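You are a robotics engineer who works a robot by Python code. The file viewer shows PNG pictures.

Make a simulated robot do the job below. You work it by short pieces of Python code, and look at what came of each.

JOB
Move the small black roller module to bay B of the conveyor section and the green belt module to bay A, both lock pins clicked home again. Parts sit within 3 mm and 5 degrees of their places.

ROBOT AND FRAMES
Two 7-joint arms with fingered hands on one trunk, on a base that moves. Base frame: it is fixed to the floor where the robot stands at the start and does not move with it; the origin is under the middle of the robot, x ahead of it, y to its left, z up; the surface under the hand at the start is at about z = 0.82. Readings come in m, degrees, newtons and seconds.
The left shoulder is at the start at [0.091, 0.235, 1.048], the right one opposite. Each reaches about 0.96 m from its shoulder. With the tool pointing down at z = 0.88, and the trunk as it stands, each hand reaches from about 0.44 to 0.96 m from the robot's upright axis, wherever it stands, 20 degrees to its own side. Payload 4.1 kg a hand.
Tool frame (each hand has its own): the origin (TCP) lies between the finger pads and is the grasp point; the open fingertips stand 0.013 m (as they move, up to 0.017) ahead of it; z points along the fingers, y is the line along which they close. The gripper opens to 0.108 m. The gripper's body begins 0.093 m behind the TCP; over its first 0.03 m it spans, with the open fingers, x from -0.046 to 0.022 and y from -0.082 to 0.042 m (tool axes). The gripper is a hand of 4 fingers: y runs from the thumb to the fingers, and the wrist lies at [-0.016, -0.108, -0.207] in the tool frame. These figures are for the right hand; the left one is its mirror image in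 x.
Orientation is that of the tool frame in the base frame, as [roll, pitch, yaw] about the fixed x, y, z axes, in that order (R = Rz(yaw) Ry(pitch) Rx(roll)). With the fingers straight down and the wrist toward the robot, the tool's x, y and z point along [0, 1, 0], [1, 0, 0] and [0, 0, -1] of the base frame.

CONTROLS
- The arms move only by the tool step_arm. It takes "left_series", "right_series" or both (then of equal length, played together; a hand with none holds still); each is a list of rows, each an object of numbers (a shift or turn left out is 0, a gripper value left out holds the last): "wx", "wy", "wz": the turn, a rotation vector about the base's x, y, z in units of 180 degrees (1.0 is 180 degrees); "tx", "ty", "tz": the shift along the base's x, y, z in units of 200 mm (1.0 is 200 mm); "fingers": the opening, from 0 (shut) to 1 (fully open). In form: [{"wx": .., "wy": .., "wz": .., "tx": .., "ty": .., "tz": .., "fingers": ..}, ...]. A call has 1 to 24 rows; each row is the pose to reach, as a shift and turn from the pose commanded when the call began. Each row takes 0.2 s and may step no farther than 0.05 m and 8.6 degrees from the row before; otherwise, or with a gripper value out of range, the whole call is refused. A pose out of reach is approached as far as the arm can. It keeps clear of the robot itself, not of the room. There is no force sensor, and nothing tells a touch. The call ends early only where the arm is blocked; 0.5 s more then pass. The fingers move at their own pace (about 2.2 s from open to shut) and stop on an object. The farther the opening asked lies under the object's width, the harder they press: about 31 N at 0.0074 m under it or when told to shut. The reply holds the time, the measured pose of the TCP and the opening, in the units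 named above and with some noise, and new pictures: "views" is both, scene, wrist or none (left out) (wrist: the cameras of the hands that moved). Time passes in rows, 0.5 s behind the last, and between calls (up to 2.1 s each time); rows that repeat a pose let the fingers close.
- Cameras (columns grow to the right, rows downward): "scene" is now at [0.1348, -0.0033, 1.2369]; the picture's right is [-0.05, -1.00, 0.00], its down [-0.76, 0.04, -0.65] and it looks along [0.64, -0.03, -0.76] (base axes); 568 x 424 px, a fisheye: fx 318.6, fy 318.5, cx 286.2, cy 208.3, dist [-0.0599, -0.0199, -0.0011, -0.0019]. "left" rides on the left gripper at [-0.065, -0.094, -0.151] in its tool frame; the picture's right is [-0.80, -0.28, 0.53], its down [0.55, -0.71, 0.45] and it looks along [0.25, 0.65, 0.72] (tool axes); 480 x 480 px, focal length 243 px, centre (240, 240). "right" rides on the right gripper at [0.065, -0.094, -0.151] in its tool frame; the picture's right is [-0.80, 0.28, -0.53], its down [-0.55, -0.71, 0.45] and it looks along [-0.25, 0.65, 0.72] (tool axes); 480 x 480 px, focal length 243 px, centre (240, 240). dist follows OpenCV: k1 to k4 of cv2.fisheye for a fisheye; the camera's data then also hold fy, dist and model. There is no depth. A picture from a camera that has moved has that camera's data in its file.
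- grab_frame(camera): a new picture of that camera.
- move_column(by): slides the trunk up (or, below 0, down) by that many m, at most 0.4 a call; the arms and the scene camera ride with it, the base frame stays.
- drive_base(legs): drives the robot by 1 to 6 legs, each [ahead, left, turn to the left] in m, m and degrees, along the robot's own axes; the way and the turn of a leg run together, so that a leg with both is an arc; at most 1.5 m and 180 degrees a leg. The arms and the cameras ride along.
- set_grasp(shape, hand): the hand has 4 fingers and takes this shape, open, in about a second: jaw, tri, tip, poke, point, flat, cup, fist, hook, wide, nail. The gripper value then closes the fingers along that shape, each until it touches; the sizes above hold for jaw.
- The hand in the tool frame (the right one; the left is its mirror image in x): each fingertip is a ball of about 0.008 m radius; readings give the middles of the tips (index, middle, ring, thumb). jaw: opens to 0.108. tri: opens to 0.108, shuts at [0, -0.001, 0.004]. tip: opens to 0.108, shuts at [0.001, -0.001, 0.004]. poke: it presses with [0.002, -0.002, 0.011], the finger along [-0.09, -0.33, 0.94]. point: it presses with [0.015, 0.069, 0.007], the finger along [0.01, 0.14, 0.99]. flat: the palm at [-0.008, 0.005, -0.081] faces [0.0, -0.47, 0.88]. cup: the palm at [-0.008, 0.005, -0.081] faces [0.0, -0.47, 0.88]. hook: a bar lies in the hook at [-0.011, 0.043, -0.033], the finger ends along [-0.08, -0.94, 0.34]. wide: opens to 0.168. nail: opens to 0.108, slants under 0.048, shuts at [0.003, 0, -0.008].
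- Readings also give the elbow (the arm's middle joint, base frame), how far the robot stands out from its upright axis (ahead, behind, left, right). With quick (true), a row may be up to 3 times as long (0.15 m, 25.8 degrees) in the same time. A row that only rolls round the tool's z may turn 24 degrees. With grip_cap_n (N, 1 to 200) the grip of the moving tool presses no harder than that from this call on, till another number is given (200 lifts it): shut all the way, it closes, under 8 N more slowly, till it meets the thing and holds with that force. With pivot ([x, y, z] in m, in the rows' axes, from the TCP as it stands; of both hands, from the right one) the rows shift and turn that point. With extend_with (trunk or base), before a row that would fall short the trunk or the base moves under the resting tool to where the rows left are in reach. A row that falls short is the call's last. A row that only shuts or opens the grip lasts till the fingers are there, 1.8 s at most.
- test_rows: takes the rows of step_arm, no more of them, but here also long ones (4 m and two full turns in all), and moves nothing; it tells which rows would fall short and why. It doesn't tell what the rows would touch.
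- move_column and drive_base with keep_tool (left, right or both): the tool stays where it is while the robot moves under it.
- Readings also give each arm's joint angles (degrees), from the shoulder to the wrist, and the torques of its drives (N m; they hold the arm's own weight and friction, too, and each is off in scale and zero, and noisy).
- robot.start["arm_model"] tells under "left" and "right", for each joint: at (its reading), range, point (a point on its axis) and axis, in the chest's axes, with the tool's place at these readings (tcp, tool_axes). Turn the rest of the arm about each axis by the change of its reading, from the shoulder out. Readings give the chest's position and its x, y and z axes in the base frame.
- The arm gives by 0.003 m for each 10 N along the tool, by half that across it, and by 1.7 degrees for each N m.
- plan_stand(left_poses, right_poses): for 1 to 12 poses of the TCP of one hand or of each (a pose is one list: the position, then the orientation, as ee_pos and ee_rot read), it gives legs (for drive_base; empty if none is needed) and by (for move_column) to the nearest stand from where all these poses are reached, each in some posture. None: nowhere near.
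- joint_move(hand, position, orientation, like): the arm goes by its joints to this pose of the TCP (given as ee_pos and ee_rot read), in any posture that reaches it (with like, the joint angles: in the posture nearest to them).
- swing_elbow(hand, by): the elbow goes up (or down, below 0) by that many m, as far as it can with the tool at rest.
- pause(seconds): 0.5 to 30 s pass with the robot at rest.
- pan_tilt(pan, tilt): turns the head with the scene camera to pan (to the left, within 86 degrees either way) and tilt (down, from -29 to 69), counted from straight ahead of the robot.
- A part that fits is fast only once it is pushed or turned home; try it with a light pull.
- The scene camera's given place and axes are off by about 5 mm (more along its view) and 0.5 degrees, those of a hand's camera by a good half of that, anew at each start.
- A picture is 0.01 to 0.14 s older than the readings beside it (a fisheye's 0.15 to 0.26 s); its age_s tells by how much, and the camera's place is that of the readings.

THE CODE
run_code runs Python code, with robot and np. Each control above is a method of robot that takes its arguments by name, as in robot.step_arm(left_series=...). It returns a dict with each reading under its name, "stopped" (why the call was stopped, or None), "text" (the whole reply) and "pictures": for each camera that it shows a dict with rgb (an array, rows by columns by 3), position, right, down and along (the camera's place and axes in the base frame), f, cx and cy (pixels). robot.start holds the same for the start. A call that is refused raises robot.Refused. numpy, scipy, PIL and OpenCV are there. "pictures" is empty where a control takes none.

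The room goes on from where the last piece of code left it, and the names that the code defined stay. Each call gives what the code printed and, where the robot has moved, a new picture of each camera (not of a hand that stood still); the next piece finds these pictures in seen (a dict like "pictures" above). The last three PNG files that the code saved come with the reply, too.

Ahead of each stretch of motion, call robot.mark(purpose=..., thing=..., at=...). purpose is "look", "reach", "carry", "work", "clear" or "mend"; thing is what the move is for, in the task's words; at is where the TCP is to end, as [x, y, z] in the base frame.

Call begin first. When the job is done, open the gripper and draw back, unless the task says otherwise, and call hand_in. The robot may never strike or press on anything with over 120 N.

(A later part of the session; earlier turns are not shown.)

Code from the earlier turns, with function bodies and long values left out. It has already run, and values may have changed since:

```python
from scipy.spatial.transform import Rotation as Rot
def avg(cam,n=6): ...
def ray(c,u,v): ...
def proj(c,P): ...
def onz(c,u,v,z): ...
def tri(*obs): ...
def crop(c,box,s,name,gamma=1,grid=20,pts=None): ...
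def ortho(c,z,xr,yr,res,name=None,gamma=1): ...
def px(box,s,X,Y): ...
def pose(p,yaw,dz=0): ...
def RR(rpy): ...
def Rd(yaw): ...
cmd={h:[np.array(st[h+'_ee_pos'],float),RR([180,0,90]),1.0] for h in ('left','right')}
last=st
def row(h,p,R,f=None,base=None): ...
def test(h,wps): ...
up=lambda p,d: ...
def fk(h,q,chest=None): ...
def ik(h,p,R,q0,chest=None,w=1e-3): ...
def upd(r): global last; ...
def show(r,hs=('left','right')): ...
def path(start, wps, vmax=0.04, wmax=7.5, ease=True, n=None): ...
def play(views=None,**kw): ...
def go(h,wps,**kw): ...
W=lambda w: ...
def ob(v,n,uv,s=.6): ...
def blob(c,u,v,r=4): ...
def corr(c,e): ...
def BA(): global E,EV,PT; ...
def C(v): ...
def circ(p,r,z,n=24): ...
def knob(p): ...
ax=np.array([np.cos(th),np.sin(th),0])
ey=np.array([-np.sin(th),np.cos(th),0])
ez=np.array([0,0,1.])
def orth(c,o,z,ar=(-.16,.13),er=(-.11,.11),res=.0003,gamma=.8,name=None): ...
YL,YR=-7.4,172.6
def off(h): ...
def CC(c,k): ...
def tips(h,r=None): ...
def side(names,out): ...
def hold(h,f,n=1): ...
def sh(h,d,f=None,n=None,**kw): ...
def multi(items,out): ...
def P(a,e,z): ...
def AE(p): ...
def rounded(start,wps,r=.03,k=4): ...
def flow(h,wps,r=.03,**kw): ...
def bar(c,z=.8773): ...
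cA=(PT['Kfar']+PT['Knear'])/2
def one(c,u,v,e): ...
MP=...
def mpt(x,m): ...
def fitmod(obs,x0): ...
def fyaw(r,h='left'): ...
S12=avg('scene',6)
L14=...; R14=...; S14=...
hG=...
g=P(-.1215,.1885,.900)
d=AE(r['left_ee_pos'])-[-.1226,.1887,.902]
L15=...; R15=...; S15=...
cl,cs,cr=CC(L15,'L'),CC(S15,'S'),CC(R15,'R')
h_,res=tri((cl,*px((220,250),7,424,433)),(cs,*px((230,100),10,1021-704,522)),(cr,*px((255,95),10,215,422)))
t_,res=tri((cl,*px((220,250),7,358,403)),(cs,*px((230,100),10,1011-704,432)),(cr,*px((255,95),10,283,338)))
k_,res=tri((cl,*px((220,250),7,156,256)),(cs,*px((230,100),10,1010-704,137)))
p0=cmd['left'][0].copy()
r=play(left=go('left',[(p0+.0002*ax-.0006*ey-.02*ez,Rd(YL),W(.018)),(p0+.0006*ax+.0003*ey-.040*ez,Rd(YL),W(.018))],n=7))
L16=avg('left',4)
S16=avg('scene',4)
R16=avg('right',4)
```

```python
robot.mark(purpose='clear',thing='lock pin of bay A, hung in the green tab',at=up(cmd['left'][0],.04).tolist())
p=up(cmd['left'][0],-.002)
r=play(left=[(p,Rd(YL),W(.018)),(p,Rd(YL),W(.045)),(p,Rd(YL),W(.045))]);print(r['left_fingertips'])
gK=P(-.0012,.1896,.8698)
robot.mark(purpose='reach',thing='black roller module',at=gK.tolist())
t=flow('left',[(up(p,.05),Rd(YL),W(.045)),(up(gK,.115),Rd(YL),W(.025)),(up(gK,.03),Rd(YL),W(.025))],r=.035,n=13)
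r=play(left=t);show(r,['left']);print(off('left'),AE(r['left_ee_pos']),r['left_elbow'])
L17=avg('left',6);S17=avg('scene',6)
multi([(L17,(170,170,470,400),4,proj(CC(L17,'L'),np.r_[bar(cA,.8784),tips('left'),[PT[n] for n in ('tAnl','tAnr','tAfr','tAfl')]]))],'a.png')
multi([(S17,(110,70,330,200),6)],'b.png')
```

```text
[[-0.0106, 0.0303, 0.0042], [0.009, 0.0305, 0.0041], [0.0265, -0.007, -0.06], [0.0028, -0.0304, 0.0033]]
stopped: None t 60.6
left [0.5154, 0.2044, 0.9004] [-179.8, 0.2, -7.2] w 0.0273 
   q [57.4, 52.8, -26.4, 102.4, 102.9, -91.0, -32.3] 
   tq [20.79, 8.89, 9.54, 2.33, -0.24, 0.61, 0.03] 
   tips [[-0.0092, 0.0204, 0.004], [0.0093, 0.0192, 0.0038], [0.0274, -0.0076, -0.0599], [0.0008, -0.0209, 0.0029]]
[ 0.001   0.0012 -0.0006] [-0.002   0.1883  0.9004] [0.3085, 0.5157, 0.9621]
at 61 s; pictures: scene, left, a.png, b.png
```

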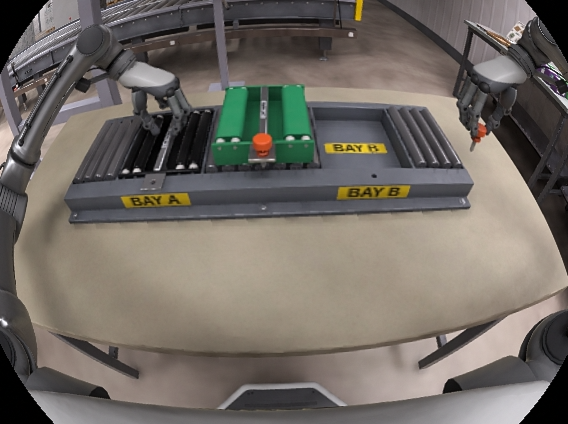

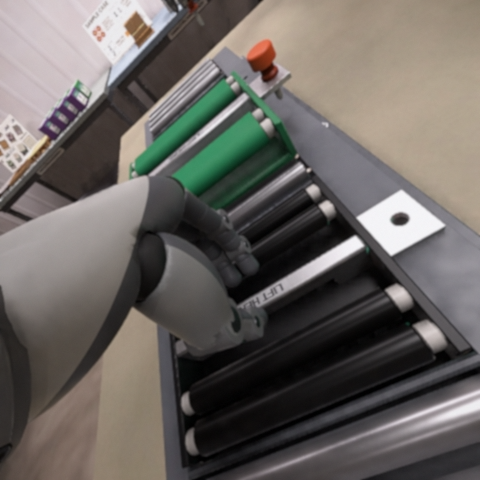

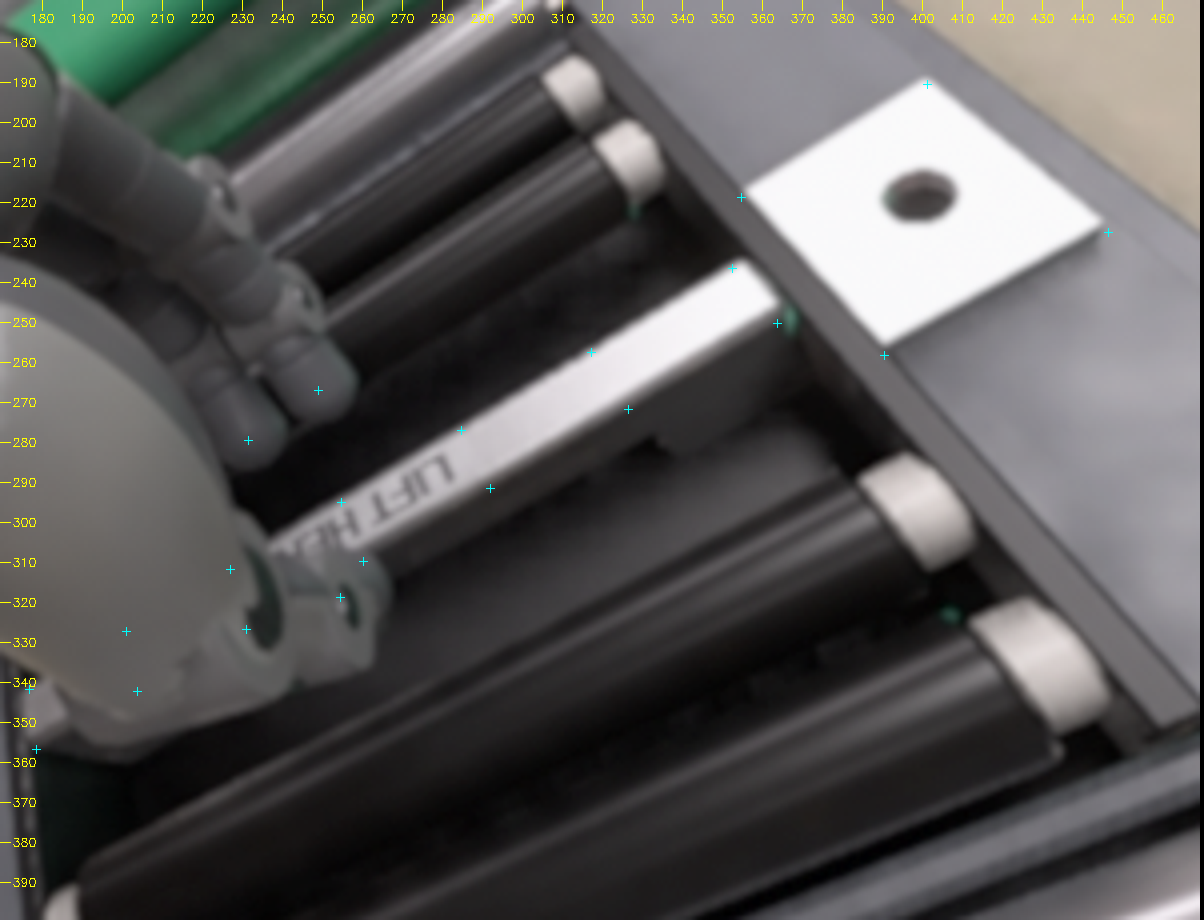

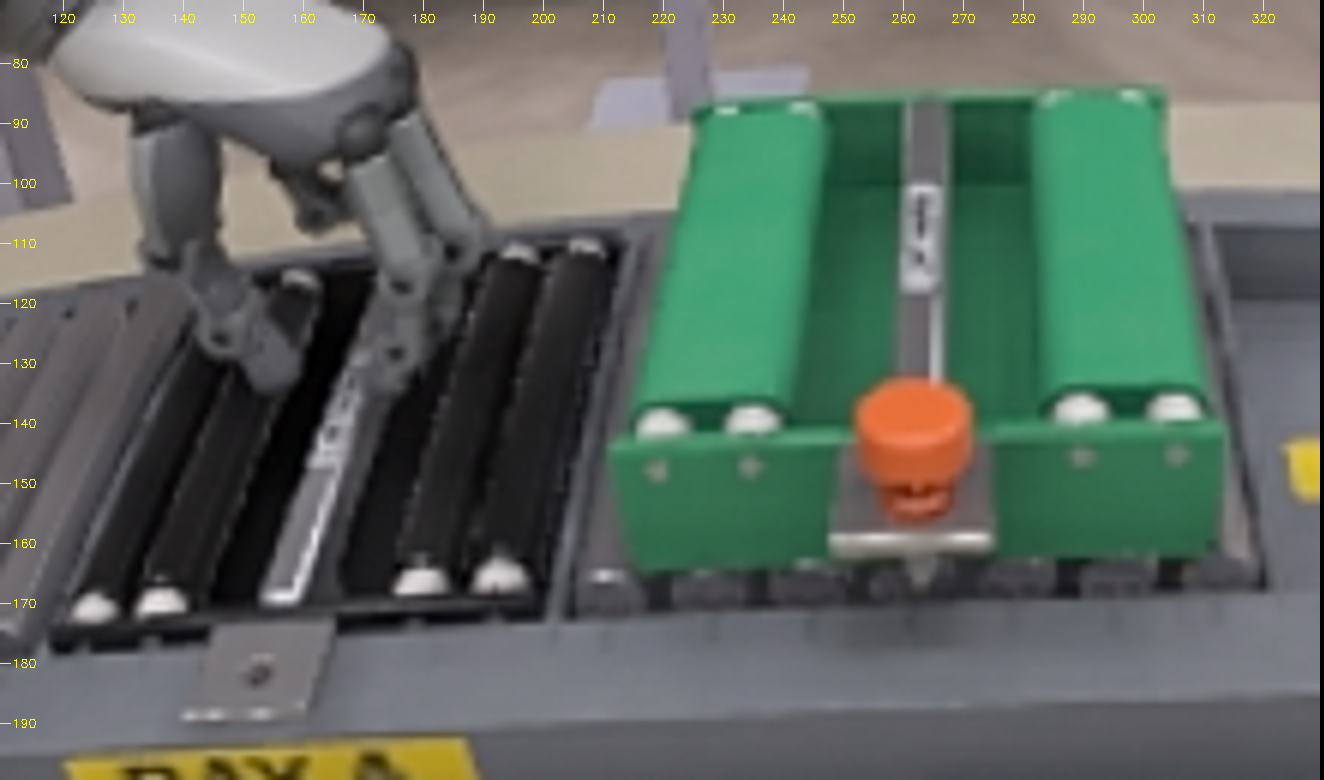

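```python
gK=P(-.0008,.1900,.8705)
r=play(left=go('left',[(gK,Rd(YL),W(.024))],n=5));show(r,['left']);print(off('left'),AE(r['left_ee_pos']))
r=play(left=hold('left',W(.0055),2));show(r,['left']);print(off('left'),AE(r['left_ee_pos']))
L18=avg('left',5);S18=avg('scene',5);r18=r
robot.mark(purpose='carry',thing='black roller module, to bay B',at=P(0,-.19,.875).tolist())
r=play(left=sh('left',[0,0,.075],n=10));show(r,['left']);print(off('left'),AE(r['left_ee_pos']),fyaw(r))
L19=avg('left',5);S19=avg('scene',5)
multi([(L18,(130,130,480,480),2),(L19,(130,130,480,480),2)],'a.png')
multi([(S19,(90,60,230,200),6)],'b.png')
```

```text
stopped: None t 62.1
left [0.5167, 0.2059, 0.8769] [179.4, -0.2, -7.2] w 0.025 
   q [54.8, 52.4, -26.7, 102.6, 101.2, -89.2, -34.2] 
   tq [15.46, 6.27, 5.55, 2.0, -0.03, 0.39, -0.09] 
   tips [[-0.0086, 0.0188, 0.0042], [0.0087, 0.0149, 0.002], [0.0271, -0.0085, -0.0594], [0.0016, -0.0195, 0.0032]]
[ 0.0002  0.     -0.0064] [-0.001   0.19    0.8769]
stopped: None t 63.8
left [0.517, 0.207, 0.8753] [179.5, -0.2, -7.3] w 0.0111 
   q [54.8, 52.3, -26.9, 102.6, 101.1, -89.2, -34.4] 
   tq [18.0, 7.24, 6.83, 1.89, -0.38, 0.17, 0.06] 
   tips [[-0.0104, 0.0115, 0.0047], [0.0089, 0.0127, 0.0017], [0.0266, -0.007, -0.0665], [0.0, -0.0122, 0.002]]
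[-0.0001 -0.0011 -0.0048] [-0.0008  0.1911  0.8753]
stopped: None t 67.0
left [0.5164, 0.2039, 0.946] [180.0, 0.2, -7.3] w 0.0105 
   q [62.0, 53.3, -25.0, 100.7, 105.7, -94.1, -30.0] 
   tq [25.89, 9.79, 13.39, 1.69, -0.03, 1.44, 0.11] 
   tips [[-0.0083, 0.012, 0.0038], [0.0091, 0.0118, 0.003], [0.0272, -0.0048, -0.0714], [0.0001, -0.0132, 0.0026]]
[ 0.0005  0.002  -0.0005] [-0.001   0.1879  0.946 ] 0.7
at 67 s; pictures: scene, left, a.png, b.png
```

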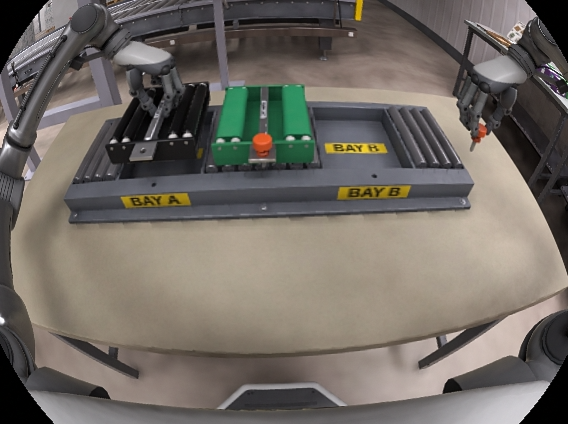

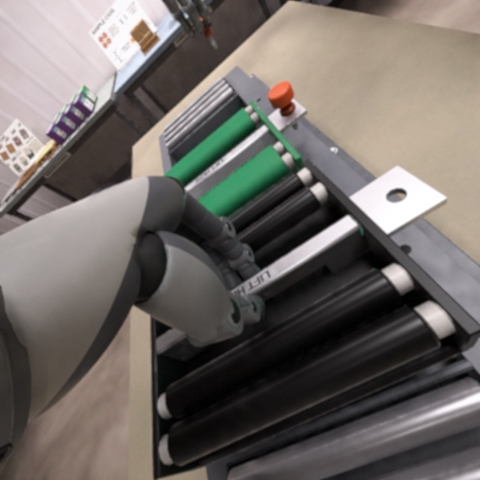

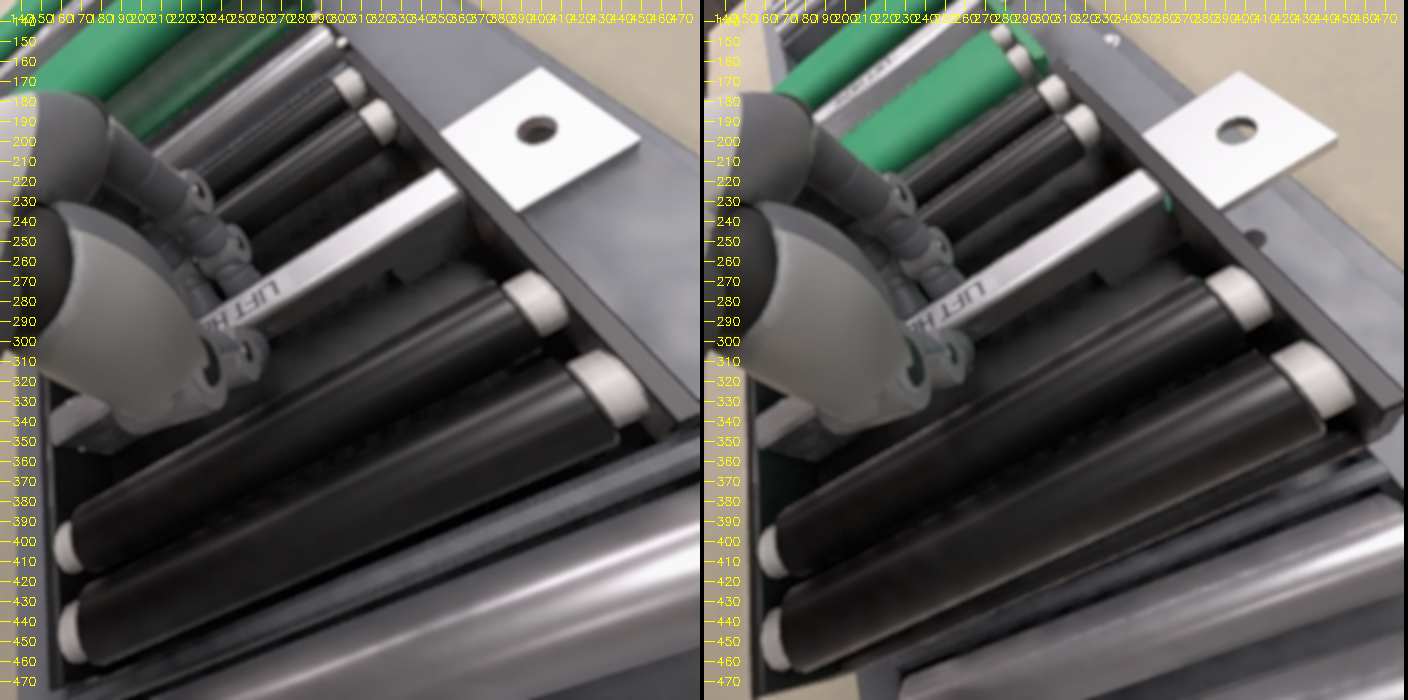

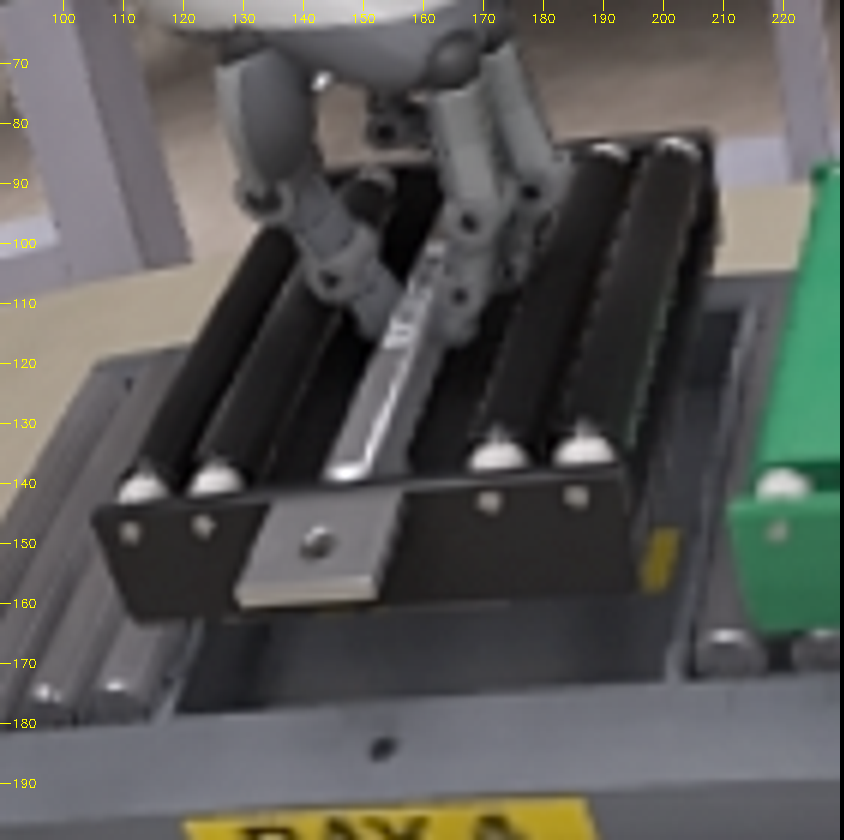

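```python
f=cmd['left'][2]
t=flow('left',[(P(-.001,.19,1.018),Rd(YL),f),(P(-.001,-.191,1.018),Rd(YL),f),(P(-.001,-.191,.938),Rd(YL),f)],r=.03,n=22)
for p,_,_ in t: 
    a=AE(p)
    if abs(a[1]+.003)<.168: assert a[2]>1.005,a
r=play(left=t);show(r,['left']);print(off('left'),AE(r['left_ee_pos']),fyaw(r),r['left_elbow'])
L20=avg('left',6);S20=avg('scene',6);R20=avg('right',6)
multi([(L20,(290,130,480,370),4),(L20,(130,300,230,480),5)],'a.png')
multi([(S20,(295,65,435,190),9)],'b.png')
multi([(R20,(210,140,320,260),8)],'c.png')
```

```text
stopped: None t 72.5
left [0.4669, -0.1735, 0.9393] [180.0, 0.1, -7.3] w 0.0061 
   q [83.5, 15.3, -45.6, 82.0, 85.8, -79.4, -11.1] 
   tq [23.81, 5.19, 9.76, 2.74, -0.56, 0.6, 0.07] 
   tips [[-0.0092, 0.0097, 0.0044], [0.0107, 0.0103, 0.0048], [0.0265, -0.0085, -0.0601], [-0.0011, -0.0108, 0.0033]]
[ 0.0007  0.0016 -0.0013] [-0.0015 -0.1927  0.9393] -1.7 [0.3718, 0.228, 1.0214]
at 73 s; pictures: scene, left, a.png, b.png, c.png
```

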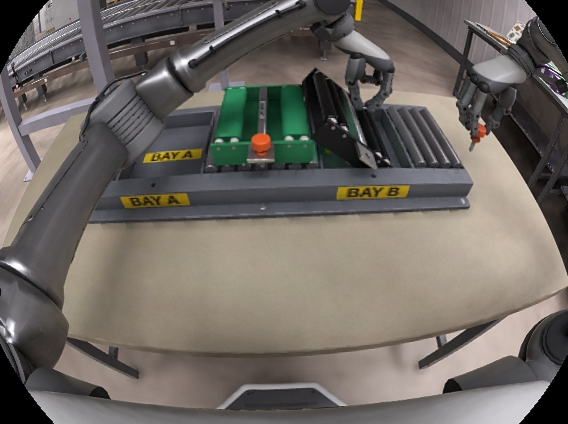

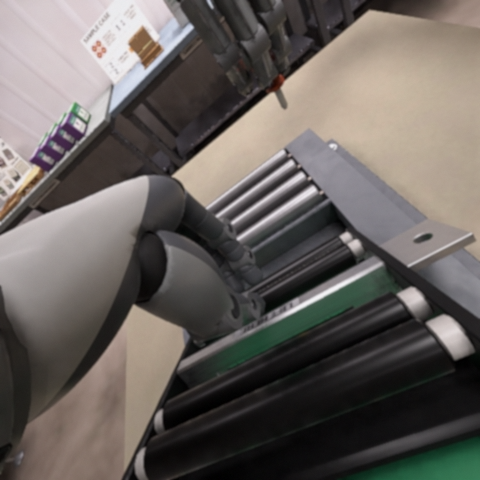

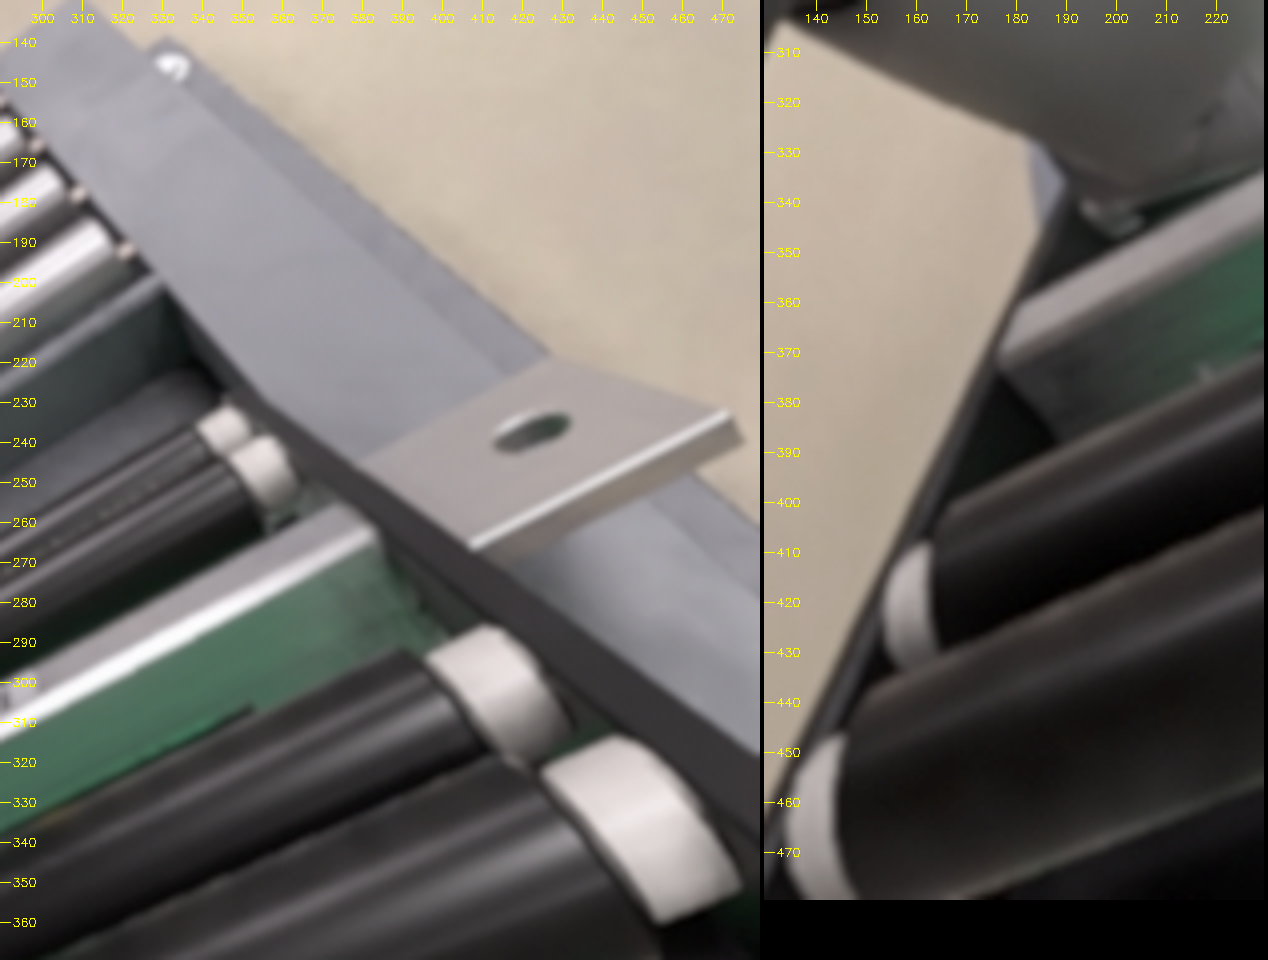

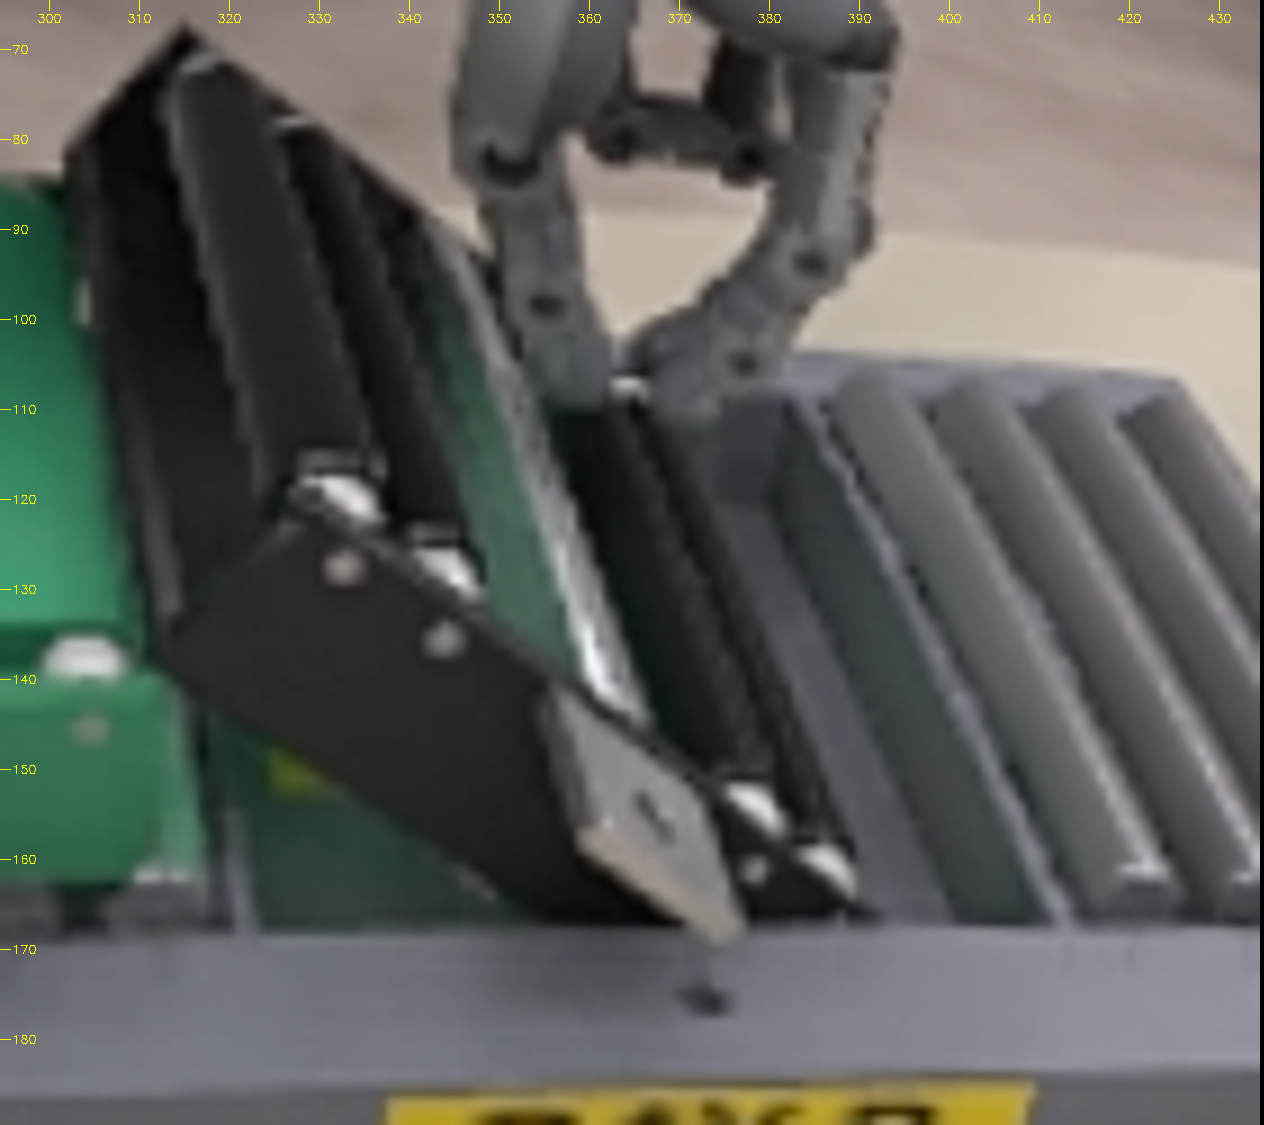

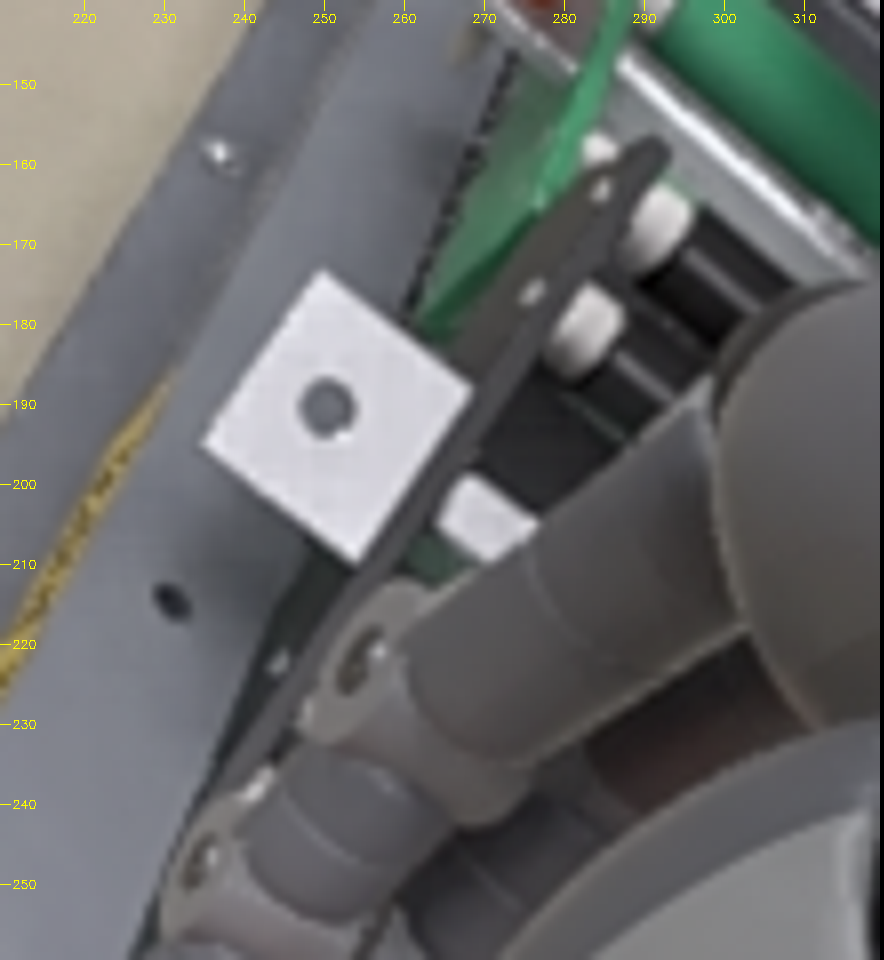

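```python
robot.mark(purpose='mend',thing='black roller module, tilted in bay B',at=cmd['left'][0].tolist())
r=upd(robot.pause(seconds=.5));show(r,['left'])
L21=avg('left',6);S21=avg('scene',6);R21=avg('right',6)
for a,b in ((L20,L21),(S20,S21),(R20,R21)): print(np.abs(a['rgb'].astype(float)-b['rgb']).mean())
multi([(L21,(290,130,480,370),4),(L21,(130,300,230,480),5)],'a.png')
multi([(S21,(195,55,435,190),6)],'b.png')
multi([(R21,(210,100,350,260),7)],'c.png')
```

```text
stopped: None t 73.0
left [0.4669, -0.1734, 0.9393] [180.0, 0.1, -7.3] w 0.0061 
   q [83.5, 15.3, -45.6, 82.0, 85.8, -79.4, -11.1] 
   tq [23.8, 4.54, 9.37, 1.73, -0.58, 0.76, 0.08] 
   tips [[-0.0092, 0.0097, 0.0044], [0.0107, 0.0103, 0.0048], [0.0265, -0.0085, -0.0601], [-0.0011, -0.0108, 0.0033]]
3.0411631944444446
1.661526153778014
6.808187210648148
at 73 s; pictures: scene, a.png, b.png, c.png
```

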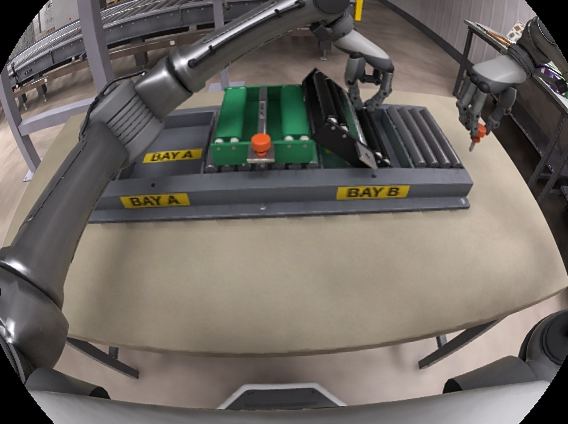

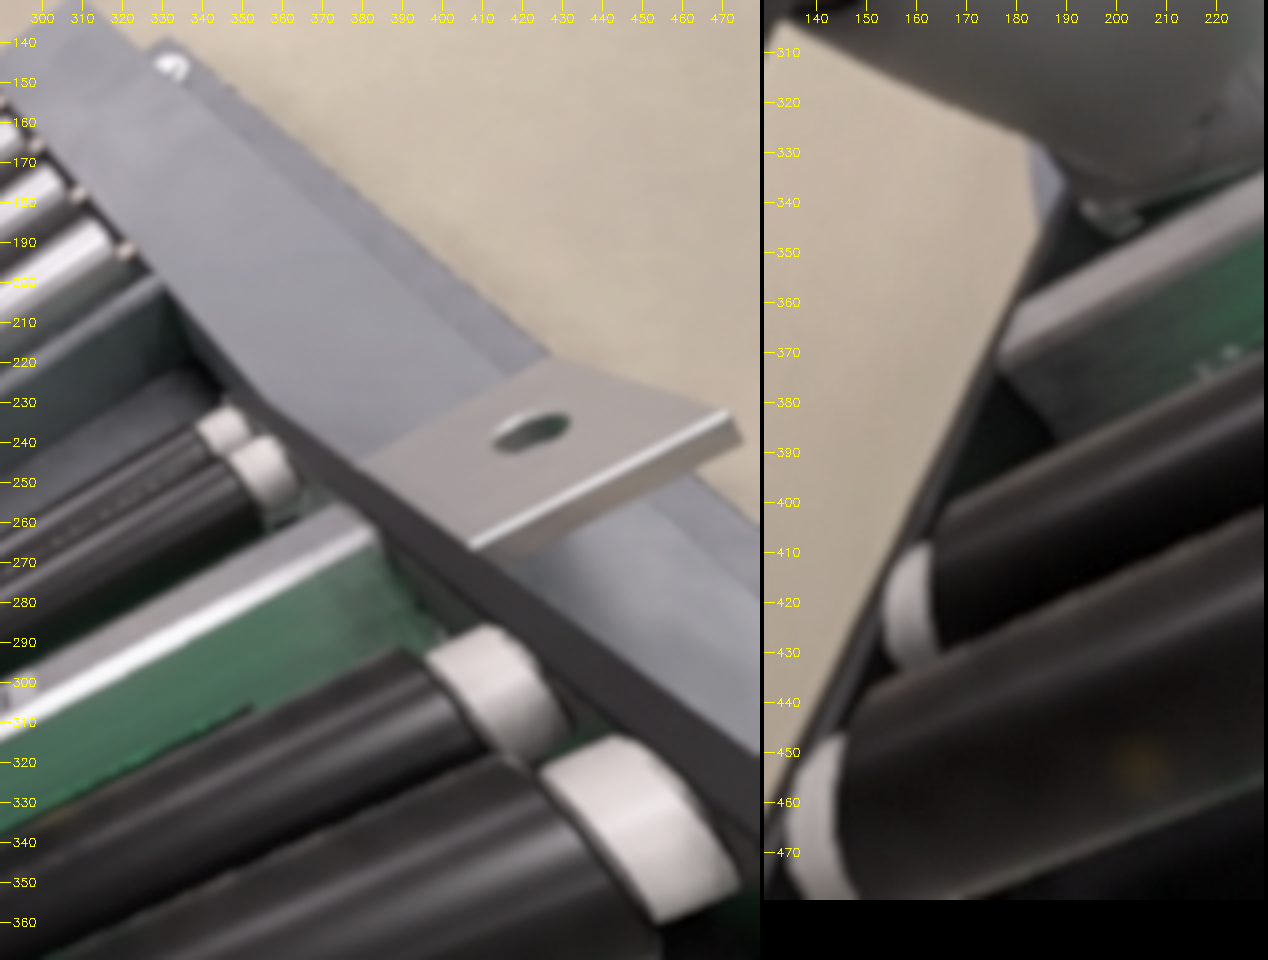

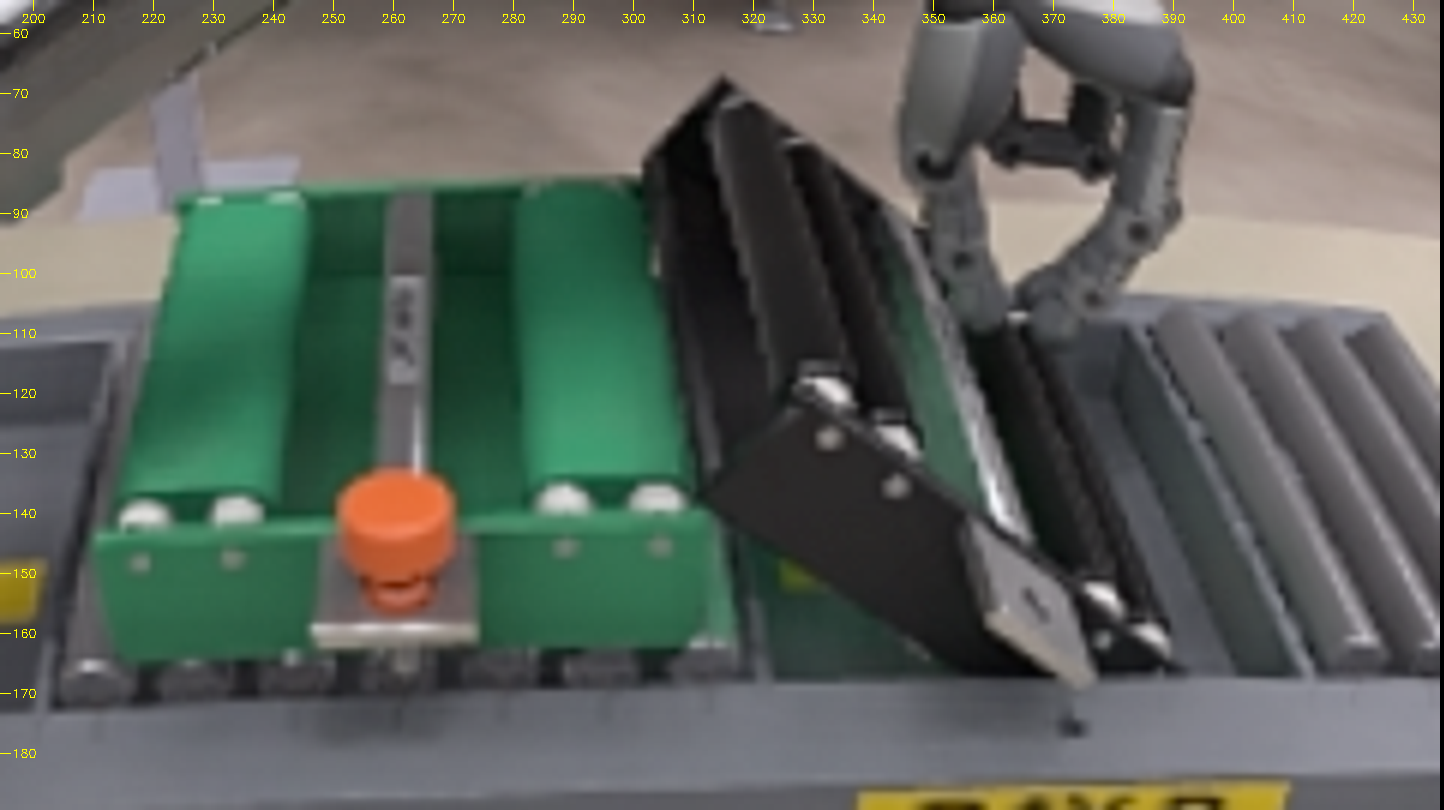

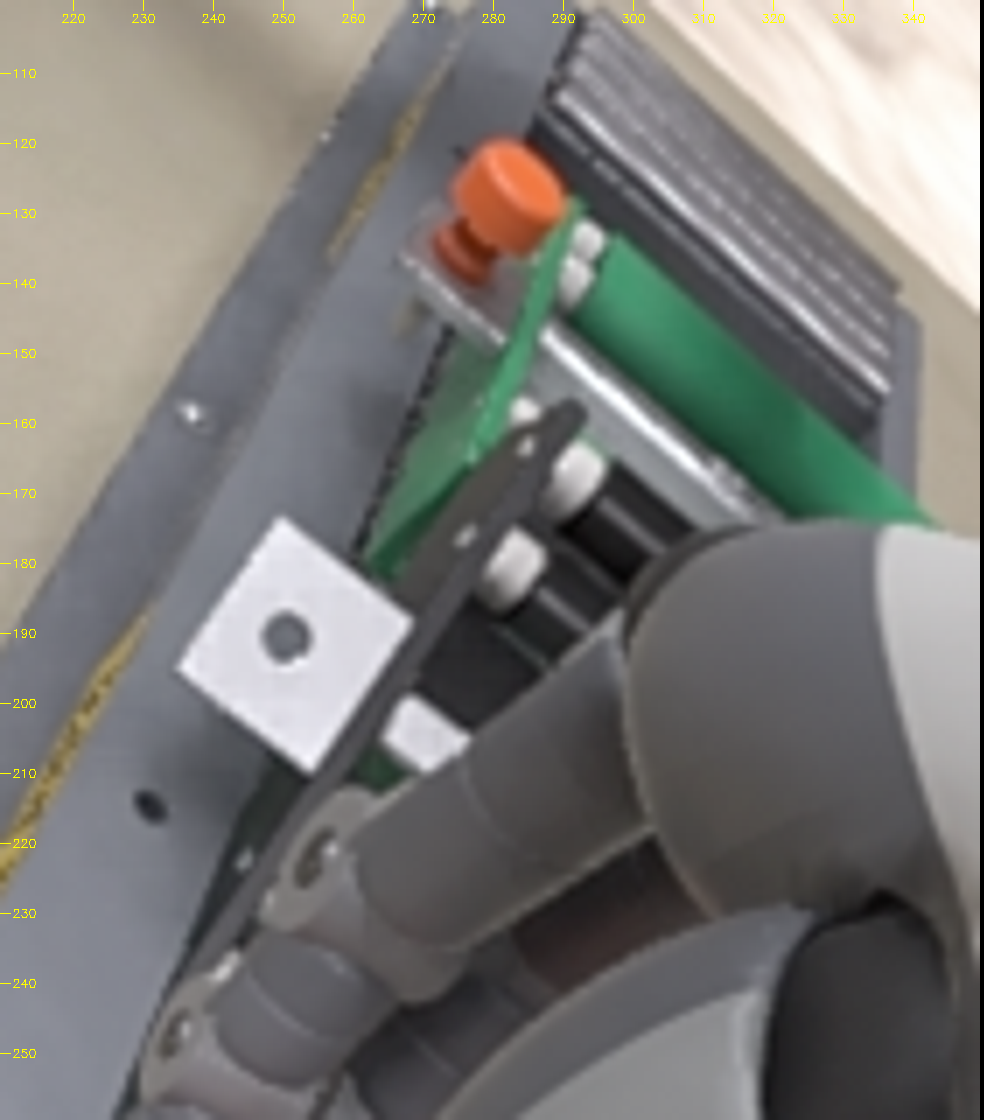

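```python
c=CC(L21,'L');b=(290,130)
o=[(c,n,px(b,4,*xy)) for n,xy in dict(tnr=(550,355),tnl=(727,413),tfl=(470,547),tfr=(358,458),h=(532,432),bnr=(340,506),bnl=(375,530)).items()]
o+=[(c,'bfl',px((130,300),5,998-764,352))]
c=CC(S21,'S');b=(195,55)
o+=[(c,n,px(b,6,*xy)) for n,xy in dict(tnl=(988,606),tnr=(1094,675),h=(1037,601),wnl=(795,410),wfl=(724,74),unl=(705,497),ufl=(642,160)).items()]
c=CC(R21,'R');b=(210,100)
o+=[(c,n,px(b,7,*xy)) for n,xy in dict(tnl=(281,514),tnr=(176,668),tfl=(414,621),tfr=(312,775),h=(287,638)).items()]
xK=fitmod(o,[0,-.18,.91,40,0,0])
for n in ('unl','unr','ufl','ufr','wnl','wnr','wfr','tnr','tnl'): print(n,AE(mpt(xK,MP[n])[0]))
c=CC(S21,'S');b=(195,55)
o=[(c,n,px(b,6,*xy)) for n,xy in dict(tnl=(311,629),tnr=(478,627),wnl=(97,543),wnr=(712,520),wfl=(178,197),unl=(118,660),unr=(700,646)).items()]
c=CC(R21,'R');b=(210,100)
o+=[(c,n,px(b,7,*xy)) for n,xy in dict(tnr=(400,255),wnr=(468,457),unr=(362,557)).items()]
xG=fitmod(o,[0,0,.93,0,0,0])
for n in ('wnr','wfr','wnl'): print(n,AE(mpt(xG,MP[n])[0]))
# bay B rim from the earlier view of the empty pocket
c=CC(S12,'S')
for xy in ((722,224),(1163,234),(786,590),(1337,590),(700,222),(1180,232)): print(xy,AE(onz(c,*px((190,70),6,*xy),.8705)))
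for xy in ((745,300),(1143,305)): print(xy,AE(onz(c,*px((190,70),6,*xy),.8325)))
```

```text
pose a,e,z,roll,pitch,yaw [-0.0006 -0.1751  0.9179 38.0645  0.2994 -1.1957] 
 res [('tnr', [1.7, -0.7]), ('tnl', [2.3, 0.0]), ('tfl', [-0.3, 0.5]), ('tfr', [-0.6, 1.3]), ('h', [0.1, 0.4]), ('bnr', [-0.1, -0.6]), ('bnl', [-1.5, -0.1]), ('bfl', [-1.1, 1.2]), ('tnl', [2.1, -0.2]), ('tnr', [0.7, 0.3]), ('h', [0.2, 0.2]), ('wnl', [3.3, -2.2]), ('wfl', [1.0, 0.8]), ('unl', [-0.7, 1.2]), ('ufl', [0.9, 0.7]), ('tnl', [-0.1, 0.4]), ('tnr', [-0.3, 0.2]), ('tfl', [-0.1, 0.3]), ('tfr', [-0.2, -0.3]), ('h', [-0.1, 0.1])]
unl [-0.0986 -0.0823  0.9323]
unr [-0.1017 -0.2083  0.8337]
ufl [ 0.1014 -0.0865  0.9313]
ufr [ 0.0982 -0.2124  0.8326]
wnl [-0.099  -0.1095  0.967 ]
wnr [-0.1021 -0.2354  0.8683]
wfr [ 0.0979 -0.2396  0.8673]
tnr [-0.1379 -0.1868  0.9047]
tnl [-0.1371 -0.1553  0.9294]
pose a,e,z,roll,pitch,yaw [-0.0014 -0.0038  0.9297  0.3263  0.3384 -0.1884] 
 res [('tnl', [0.8, -0.4]), ('tnr', [0.1, -1.0]), ('wnl', [-0.0, 0.1]), ('wnr', [-1.0, 0.3]), ('wfl', [0.2, -0.4]), ('unl', [0.4, 1.1]), ('unr', [-0.6, 0.2]), ('tnr', [0.1, -0.4]), ('wnr', [-0.1, -0.6]), ('unr', [-0.2, 1.1])]
wnr [-0.1016 -0.0835  0.9288]
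wfr [ 0.0984 -0.0841  0.9276]
wnl [-0.1011  0.0765  0.9297]
(722, 224) [ 0.0963 -0.103   0.8705]
(1163, 234) [ 0.0969 -0.2723  0.8705]
(786, 590) [-0.1006 -0.1002  0.8705]
(1337, 590) [-0.1022 -0.2715  0.8705]
(700, 222) [ 0.0978 -0.0952  0.8705]
(1180, 232) [ 0.0991 -0.28    0.8705]
(745, 300) [ 0.102  -0.1141  0.8325]
(1143, 305) [ 0.1031 -0.2729  0.8325]
at 73 s; pictures: none, as the robot has not moved
```

```python
def Rtilt(roll,yaw=0,pitch=0,base=YL): return Rot.from_rotvec(ez*np.radians(yaw))*Rot.from_rotvec(ax*np.radians(roll))*Rot.from_rotvec(ey*np.radians(pitch))*Rd(base)
RK=Rtilt(38,-1.2)
pre=mpt(xK,(-.001,0,.028))[0];gr=mpt(xK,(-.001,0,-.008))[0]
print(AE(pre),AE(gr))
print(test('left',[(pre,RK),(gr,RK),(P(0,-.2,.925),Rtilt(30)),(P(0,-.191,.87),Rtilt(0))]))
ps=[[*map(float,p),*map(float,R_.as_euler('xyz',degrees=True))] for p,R_ in ((pre,RK),(gr,RK),(P(0,-.21,.925),Rtilt(32)))]
print(robot.plan_stand(left_poses=ps)['text'])
q0=np.array(last['left_joint angles'])
for dc in ([0,0,0],.05*ax,-.06*ey,.04*ax-.04*ey):
    for p,R_ in ((pre,RK),(gr,RK),(P(0,-.21,.925),Rtilt(32))):
        q,e,m=ik('left',p,R_,q0,np.array(last['chest position'])+dc);print(np.round(dc,2),q.round(0),round(e,4),round(m),AE(fk('left',q,np.array(last['chest position'])+dc)[2][3]))
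```

```text
[-0.0018 -0.1924  0.94  ] [-0.0015 -0.1702  0.9116]
every row is in reach
left fingertips at the last pose, as now bent (base frame): [[0.458, -0.182, 0.867], [0.477, -0.184, 0.867], [0.496, -0.168, 0.931], [0.468, -0.162, 0.868]]
legs: [[0.075, -0.15, 0.0]]
by: 0.0
[0 0 0] [114.  -3. -85.  40. 115. -91. -27.] 0.0 20 [-0.2147  0.0215  1.1557]
[0 0 0] [112.   3. -87.  52. 114. -86. -22.] 0.0 26 [-0.193   0.0612  1.1552]
[0 0 0] [112.  -1. -81.  43. 112. -86. -24.] 0.0 22 [-0.2035  0.036   1.1463]
[ 0.05 -0.01  0.  ] [116.   6. -85.  62. 116. -86. -14.] 0.0 29 [-0.1509  0.0662  1.1863]
[ 0.05 -0.01  0.  ] [113.   9. -86.  70. 114. -82. -11.] 0.0 32 [-0.1362  0.0943  1.1771]
[ 0.05 -0.01  0.  ] [112.   7. -81.  64. 112. -81. -11.] 0.0 30 [-0.1397  0.0781  1.1688]
[-0.01 -0.06 -0.  ] [113.  11. -87.  61. 116. -86. -21.] 0.0 29 [-0.1853  0.0447  1.185 ]
[-0.01 -0.06 -0.  ] [110.  15. -88.  68. 114. -83. -18.] 0.0 32 [-0.1738  0.0732  1.1747]
[-0.01 -0.06 -0.  ] [110.  12. -83.  63. 113. -82. -18.] 0.0 33 [-0.1755  0.0571  1.1666]
[ 0.03 -0.04  0.  ] [115.  12. -86.  69. 116. -84. -14.] 0.0 31 [-0.1483  0.067   1.1949]
[ 0.03 -0.04  0.  ] [112.  15. -87.  76. 113. -81. -11.] 0.0 34 [-0.1368  0.0932  1.1837]
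[ 0.03 -0.04  0.  ] [111.  13. -82.  71. 112. -80. -11.] 0.0 35 [-0.1376  0.0789  1.1749]
at 73 s; pictures: scene
```

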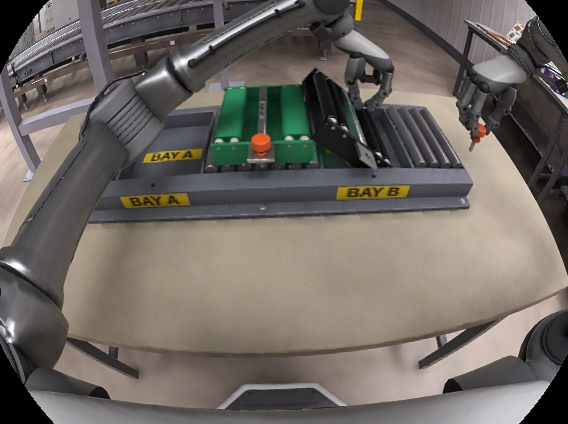

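```python
robot.mark(purpose='mend',thing='black roller module, regrip its bar',at=gr.tolist())
r=play(left=go('left',[(pre+.0007*ax+.001*ey,RK,W(.022))],n=8));show(r,['left']);print(off('left'),AE(r['left_ee_pos']),AE(r['left_elbow']))
L22=avg('left',6);S22=avg('scene',6);R22=avg('right',6)
mp=[mpt(xK,MP[n])[0] for n in ('tnl','tnr','tfl','tfr','bnl','bnr','bfl','bfr')]
multi([(L22,(130,150,480,420),4,proj(CC(L22,'L'),np.r_[mp,tips('left')]))],'a.png')
multi([(S22,(295,55,435,190),7,proj(CC(S22,'S'),np.r_[mp,tips('left')]))],'b.png')
```

```text
stopped: None t 75.8
left [0.4666, -0.1736, 0.94] [-142.2, 0.0, -8.8] w 0.0225 
   q [106.2, -2.9, -63.3, 43.8, 92.0, -100.1, -22.7] 
   tq [21.83, 10.43, 6.32, -0.38, -0.81, -0.04, 0.07] 
   tips [[-0.0094, 0.0186, 0.0041], [0.0089, 0.0177, 0.0043], [0.0265, -0.0085, -0.0601], [0.0012, -0.0192, 0.0032]]
[ 0.0008  0.0014 -0.    ] [-0.0018 -0.1928  0.94  ] [-0.2008  0.0384  1.1183]
at 76 s; pictures: scene, left, a.png, b.png
```

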